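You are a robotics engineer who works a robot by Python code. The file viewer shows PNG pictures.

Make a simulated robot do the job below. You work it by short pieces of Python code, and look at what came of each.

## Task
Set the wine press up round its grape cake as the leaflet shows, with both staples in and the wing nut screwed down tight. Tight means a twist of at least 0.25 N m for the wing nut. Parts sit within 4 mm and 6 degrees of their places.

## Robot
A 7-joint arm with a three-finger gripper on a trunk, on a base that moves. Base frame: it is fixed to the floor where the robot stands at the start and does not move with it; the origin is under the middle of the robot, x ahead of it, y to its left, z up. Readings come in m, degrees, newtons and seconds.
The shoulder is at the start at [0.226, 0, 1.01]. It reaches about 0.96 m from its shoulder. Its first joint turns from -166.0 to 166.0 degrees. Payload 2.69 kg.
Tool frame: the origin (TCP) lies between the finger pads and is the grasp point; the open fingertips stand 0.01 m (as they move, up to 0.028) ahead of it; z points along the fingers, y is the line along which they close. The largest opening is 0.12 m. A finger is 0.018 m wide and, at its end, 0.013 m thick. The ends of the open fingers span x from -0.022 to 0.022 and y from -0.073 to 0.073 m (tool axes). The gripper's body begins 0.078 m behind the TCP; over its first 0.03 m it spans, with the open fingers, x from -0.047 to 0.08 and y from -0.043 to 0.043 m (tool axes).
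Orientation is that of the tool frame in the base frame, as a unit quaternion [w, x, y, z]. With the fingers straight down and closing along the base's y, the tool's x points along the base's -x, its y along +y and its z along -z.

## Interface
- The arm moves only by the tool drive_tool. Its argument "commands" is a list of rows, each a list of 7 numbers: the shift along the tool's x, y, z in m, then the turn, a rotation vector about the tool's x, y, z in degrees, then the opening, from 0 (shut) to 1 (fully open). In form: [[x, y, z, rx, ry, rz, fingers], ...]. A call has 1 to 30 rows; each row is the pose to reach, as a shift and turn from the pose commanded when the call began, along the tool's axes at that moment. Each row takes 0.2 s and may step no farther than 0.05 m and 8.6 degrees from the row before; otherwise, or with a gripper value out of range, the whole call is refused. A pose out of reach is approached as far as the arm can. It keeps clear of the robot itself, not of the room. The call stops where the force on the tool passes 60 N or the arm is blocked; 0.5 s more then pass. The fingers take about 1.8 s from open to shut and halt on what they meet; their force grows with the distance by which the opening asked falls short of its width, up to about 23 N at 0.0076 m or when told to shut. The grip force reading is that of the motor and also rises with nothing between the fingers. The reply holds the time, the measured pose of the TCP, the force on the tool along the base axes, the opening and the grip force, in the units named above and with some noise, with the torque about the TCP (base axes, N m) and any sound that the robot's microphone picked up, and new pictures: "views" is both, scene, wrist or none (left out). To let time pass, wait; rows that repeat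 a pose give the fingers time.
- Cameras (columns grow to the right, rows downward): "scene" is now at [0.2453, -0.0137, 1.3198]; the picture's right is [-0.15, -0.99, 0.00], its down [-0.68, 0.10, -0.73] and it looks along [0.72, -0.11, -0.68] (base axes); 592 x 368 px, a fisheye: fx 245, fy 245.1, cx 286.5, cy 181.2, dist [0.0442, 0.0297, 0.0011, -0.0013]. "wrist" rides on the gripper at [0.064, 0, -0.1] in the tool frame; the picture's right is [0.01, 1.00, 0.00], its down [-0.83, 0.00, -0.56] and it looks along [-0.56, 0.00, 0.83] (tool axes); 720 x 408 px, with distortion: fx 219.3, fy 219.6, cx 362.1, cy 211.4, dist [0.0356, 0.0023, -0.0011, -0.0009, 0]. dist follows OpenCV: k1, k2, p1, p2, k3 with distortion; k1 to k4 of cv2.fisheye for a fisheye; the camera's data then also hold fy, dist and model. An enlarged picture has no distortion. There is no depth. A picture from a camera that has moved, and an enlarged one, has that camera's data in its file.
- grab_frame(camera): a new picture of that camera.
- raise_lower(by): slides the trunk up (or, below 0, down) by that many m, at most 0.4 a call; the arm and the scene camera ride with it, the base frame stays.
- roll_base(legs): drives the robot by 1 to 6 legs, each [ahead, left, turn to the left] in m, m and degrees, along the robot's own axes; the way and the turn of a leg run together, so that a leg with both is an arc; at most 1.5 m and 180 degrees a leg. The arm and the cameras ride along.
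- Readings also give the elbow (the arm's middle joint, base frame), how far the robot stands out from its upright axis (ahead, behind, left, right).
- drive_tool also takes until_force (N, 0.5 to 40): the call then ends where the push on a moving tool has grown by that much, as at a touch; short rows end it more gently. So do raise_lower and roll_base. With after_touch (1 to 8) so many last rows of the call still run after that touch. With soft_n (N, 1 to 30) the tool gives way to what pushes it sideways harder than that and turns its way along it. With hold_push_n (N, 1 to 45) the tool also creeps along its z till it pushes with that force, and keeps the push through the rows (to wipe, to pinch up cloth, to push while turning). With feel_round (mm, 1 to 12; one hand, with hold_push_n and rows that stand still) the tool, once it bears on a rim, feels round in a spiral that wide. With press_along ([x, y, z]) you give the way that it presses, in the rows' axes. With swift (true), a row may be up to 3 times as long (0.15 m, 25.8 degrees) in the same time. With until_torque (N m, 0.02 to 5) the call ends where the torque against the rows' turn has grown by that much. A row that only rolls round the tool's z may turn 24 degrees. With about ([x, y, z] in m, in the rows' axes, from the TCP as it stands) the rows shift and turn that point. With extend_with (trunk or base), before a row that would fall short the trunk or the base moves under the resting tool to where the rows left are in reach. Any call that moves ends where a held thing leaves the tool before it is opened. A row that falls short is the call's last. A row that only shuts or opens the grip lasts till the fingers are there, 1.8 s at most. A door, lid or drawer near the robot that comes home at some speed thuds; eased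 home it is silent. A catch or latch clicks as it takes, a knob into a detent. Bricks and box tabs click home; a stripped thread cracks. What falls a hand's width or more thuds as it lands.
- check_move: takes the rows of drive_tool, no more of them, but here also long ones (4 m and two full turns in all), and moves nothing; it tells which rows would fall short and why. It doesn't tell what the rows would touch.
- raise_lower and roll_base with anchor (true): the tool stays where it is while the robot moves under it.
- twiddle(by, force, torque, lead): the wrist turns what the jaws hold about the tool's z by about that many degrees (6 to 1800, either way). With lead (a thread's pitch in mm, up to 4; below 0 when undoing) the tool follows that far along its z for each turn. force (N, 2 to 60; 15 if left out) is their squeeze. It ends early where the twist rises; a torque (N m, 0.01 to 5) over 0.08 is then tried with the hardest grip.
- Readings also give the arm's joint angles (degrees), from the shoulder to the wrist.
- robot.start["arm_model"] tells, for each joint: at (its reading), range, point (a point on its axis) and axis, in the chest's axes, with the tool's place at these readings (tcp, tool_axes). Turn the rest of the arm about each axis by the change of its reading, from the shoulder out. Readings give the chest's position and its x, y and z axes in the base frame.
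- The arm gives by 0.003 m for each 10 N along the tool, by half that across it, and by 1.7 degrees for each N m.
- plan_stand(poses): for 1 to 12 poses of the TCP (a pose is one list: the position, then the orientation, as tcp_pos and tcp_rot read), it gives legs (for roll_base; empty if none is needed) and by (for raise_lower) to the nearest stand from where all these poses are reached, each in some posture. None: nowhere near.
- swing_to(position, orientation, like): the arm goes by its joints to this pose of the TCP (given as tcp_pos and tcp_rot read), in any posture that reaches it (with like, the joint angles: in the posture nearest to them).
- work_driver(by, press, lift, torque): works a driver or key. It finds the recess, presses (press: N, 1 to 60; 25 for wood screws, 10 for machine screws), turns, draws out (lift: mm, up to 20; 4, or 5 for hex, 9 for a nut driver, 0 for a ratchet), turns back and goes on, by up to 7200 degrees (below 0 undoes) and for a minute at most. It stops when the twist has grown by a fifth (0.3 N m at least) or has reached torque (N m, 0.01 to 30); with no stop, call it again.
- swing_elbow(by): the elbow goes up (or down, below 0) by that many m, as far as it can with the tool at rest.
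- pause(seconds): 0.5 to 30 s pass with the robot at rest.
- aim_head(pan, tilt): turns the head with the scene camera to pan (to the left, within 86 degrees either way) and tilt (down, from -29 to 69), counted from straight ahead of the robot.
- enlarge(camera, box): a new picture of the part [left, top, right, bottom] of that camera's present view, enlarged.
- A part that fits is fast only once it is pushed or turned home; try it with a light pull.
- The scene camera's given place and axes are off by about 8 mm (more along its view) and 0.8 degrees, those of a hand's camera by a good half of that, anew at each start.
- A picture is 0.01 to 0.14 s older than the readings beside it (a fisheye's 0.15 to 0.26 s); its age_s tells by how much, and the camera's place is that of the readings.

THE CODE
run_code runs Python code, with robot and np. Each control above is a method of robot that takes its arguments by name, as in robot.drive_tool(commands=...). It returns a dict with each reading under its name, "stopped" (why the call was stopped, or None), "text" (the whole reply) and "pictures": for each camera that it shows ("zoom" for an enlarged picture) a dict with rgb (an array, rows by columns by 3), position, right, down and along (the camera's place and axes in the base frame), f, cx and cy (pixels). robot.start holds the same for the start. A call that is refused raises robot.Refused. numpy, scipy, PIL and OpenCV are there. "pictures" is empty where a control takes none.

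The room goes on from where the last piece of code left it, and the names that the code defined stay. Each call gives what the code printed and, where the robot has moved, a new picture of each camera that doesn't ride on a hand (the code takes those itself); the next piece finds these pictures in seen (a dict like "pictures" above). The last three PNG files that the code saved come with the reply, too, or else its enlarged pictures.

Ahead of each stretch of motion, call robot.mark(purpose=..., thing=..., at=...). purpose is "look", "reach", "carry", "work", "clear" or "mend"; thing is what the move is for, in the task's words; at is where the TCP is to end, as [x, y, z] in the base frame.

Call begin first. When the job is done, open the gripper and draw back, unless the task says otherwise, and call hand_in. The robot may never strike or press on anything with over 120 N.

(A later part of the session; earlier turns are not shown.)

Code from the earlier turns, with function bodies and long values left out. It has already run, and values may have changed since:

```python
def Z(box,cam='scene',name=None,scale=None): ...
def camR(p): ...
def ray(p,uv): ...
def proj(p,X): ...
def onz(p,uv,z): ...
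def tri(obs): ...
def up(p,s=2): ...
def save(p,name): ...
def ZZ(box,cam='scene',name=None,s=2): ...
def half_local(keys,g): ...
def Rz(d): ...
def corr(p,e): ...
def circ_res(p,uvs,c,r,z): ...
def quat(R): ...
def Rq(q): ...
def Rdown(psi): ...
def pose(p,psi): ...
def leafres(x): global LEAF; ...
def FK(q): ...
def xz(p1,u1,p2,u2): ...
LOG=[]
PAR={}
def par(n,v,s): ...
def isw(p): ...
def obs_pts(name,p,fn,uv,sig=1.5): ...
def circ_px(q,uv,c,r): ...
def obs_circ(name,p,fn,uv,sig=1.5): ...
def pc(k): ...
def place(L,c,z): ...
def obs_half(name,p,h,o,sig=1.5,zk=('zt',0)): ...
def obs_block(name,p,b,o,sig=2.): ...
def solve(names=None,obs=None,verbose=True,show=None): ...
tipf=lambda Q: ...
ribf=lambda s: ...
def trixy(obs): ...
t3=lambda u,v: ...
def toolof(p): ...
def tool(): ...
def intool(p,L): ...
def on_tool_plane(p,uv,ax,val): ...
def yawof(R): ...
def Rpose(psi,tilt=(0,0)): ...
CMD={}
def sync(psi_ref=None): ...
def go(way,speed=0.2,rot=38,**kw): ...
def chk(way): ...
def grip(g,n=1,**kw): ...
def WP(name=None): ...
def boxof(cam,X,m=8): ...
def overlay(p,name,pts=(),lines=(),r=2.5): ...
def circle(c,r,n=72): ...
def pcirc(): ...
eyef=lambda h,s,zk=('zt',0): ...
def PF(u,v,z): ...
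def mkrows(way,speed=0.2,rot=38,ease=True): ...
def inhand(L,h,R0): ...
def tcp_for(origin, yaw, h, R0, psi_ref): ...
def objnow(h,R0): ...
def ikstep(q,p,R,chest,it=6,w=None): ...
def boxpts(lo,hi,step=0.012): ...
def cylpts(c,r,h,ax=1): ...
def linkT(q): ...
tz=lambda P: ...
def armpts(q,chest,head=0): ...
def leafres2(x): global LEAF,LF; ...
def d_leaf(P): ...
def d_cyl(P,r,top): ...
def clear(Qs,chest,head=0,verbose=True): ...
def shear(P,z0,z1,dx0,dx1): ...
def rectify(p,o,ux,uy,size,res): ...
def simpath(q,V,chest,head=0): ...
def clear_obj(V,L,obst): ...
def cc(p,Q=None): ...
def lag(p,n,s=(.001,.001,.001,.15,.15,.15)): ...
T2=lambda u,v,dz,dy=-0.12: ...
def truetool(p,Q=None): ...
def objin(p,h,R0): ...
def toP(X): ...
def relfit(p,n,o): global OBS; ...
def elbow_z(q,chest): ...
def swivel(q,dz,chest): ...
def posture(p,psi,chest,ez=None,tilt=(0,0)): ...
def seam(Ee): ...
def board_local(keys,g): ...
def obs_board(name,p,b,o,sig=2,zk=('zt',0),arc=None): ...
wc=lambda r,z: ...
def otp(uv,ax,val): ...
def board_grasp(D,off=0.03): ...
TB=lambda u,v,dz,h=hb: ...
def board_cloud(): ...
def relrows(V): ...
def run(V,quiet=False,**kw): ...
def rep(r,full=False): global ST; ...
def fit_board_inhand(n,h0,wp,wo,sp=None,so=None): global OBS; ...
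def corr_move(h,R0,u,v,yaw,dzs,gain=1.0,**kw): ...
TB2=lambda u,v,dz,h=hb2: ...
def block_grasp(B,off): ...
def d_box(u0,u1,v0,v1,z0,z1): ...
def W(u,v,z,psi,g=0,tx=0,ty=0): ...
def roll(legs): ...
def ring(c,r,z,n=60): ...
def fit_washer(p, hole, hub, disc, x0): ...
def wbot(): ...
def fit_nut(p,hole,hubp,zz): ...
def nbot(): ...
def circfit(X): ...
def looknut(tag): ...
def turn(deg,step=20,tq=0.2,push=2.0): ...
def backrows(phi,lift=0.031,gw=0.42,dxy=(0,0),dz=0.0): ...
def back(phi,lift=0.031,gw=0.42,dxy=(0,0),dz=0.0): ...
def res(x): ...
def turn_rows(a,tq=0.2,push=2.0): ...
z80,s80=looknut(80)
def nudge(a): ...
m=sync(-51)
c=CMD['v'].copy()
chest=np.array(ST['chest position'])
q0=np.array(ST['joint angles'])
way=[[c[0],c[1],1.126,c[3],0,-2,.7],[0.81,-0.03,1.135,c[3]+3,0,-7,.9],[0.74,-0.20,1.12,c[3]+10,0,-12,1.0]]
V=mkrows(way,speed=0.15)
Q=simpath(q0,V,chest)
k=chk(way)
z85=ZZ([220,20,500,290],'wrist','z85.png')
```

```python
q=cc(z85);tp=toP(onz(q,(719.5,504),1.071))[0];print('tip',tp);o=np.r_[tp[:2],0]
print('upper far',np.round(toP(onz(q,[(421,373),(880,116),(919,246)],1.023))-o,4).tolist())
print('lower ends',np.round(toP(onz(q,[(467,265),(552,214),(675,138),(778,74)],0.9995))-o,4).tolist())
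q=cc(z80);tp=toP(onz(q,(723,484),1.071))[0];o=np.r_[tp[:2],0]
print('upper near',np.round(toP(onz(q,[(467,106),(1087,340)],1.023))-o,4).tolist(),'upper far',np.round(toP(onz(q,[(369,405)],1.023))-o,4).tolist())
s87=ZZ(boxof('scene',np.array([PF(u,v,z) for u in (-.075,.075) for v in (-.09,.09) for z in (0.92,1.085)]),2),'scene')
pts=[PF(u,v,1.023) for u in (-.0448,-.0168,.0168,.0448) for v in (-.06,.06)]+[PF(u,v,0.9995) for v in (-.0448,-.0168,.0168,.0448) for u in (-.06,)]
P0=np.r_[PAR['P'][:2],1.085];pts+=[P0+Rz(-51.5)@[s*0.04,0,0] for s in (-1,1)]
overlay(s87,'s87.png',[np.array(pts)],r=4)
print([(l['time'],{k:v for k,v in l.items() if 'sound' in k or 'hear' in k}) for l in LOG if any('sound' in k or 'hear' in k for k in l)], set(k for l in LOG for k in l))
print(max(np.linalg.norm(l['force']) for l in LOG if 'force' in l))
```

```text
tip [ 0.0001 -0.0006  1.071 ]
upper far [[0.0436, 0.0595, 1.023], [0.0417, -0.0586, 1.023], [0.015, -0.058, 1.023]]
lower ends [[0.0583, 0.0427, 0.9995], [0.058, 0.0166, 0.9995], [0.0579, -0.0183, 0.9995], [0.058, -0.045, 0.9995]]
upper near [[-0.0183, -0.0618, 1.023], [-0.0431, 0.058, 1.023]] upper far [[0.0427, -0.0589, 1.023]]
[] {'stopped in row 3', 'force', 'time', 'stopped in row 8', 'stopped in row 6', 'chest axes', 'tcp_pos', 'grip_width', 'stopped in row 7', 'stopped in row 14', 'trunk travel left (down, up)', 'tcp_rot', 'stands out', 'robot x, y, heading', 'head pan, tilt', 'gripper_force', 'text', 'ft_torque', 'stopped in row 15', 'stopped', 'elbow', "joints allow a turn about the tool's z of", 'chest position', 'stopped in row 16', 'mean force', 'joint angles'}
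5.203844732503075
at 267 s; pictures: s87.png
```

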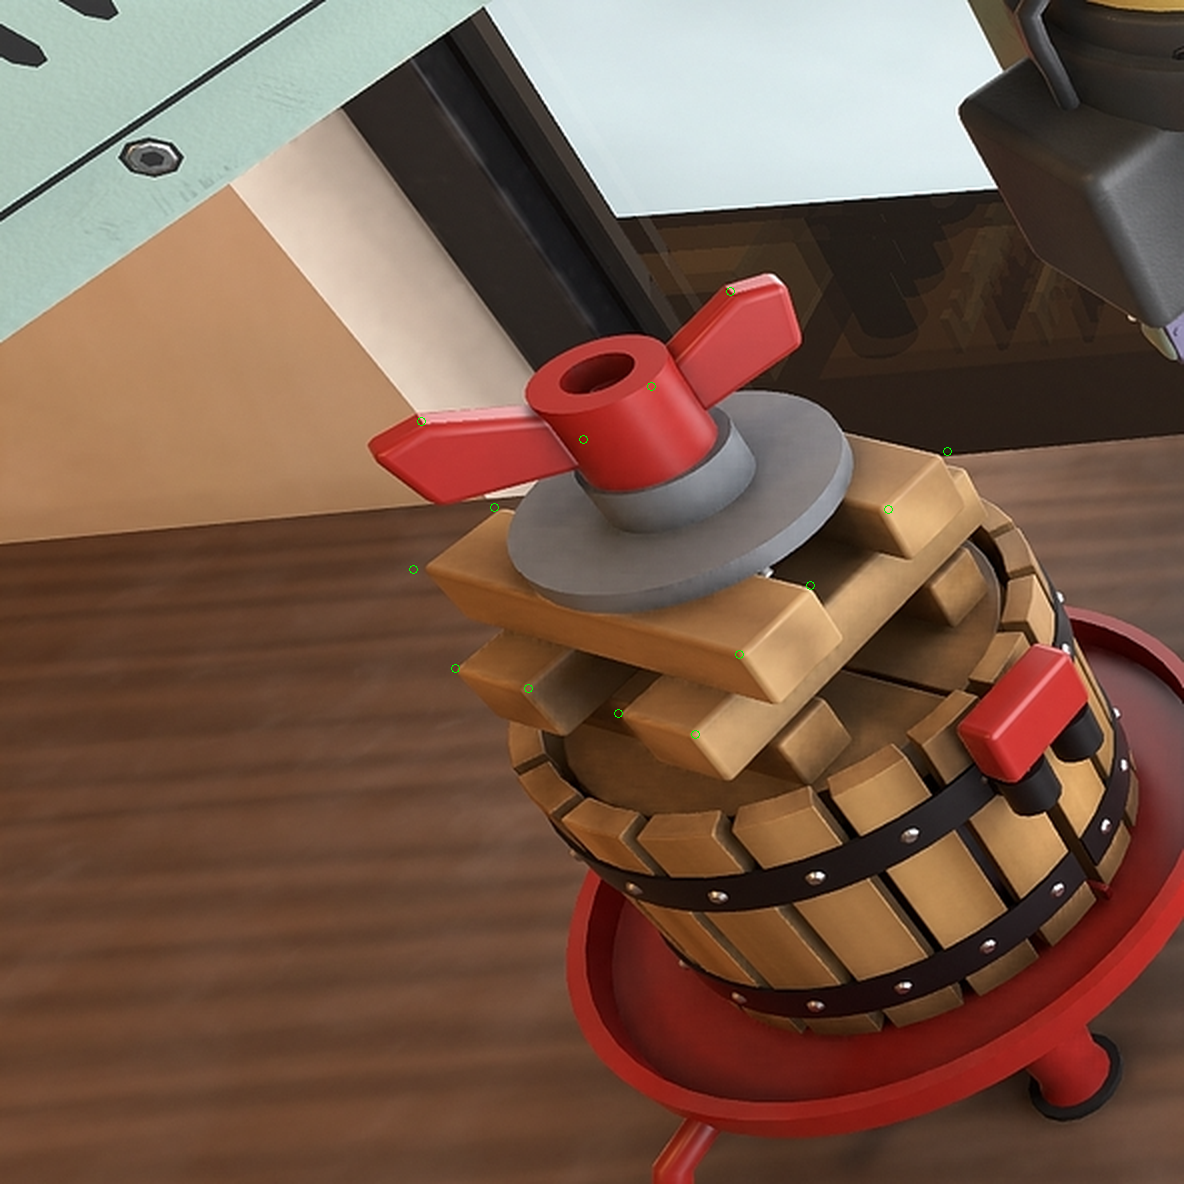

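Request:
hand_in()

```text
Handed in.
```

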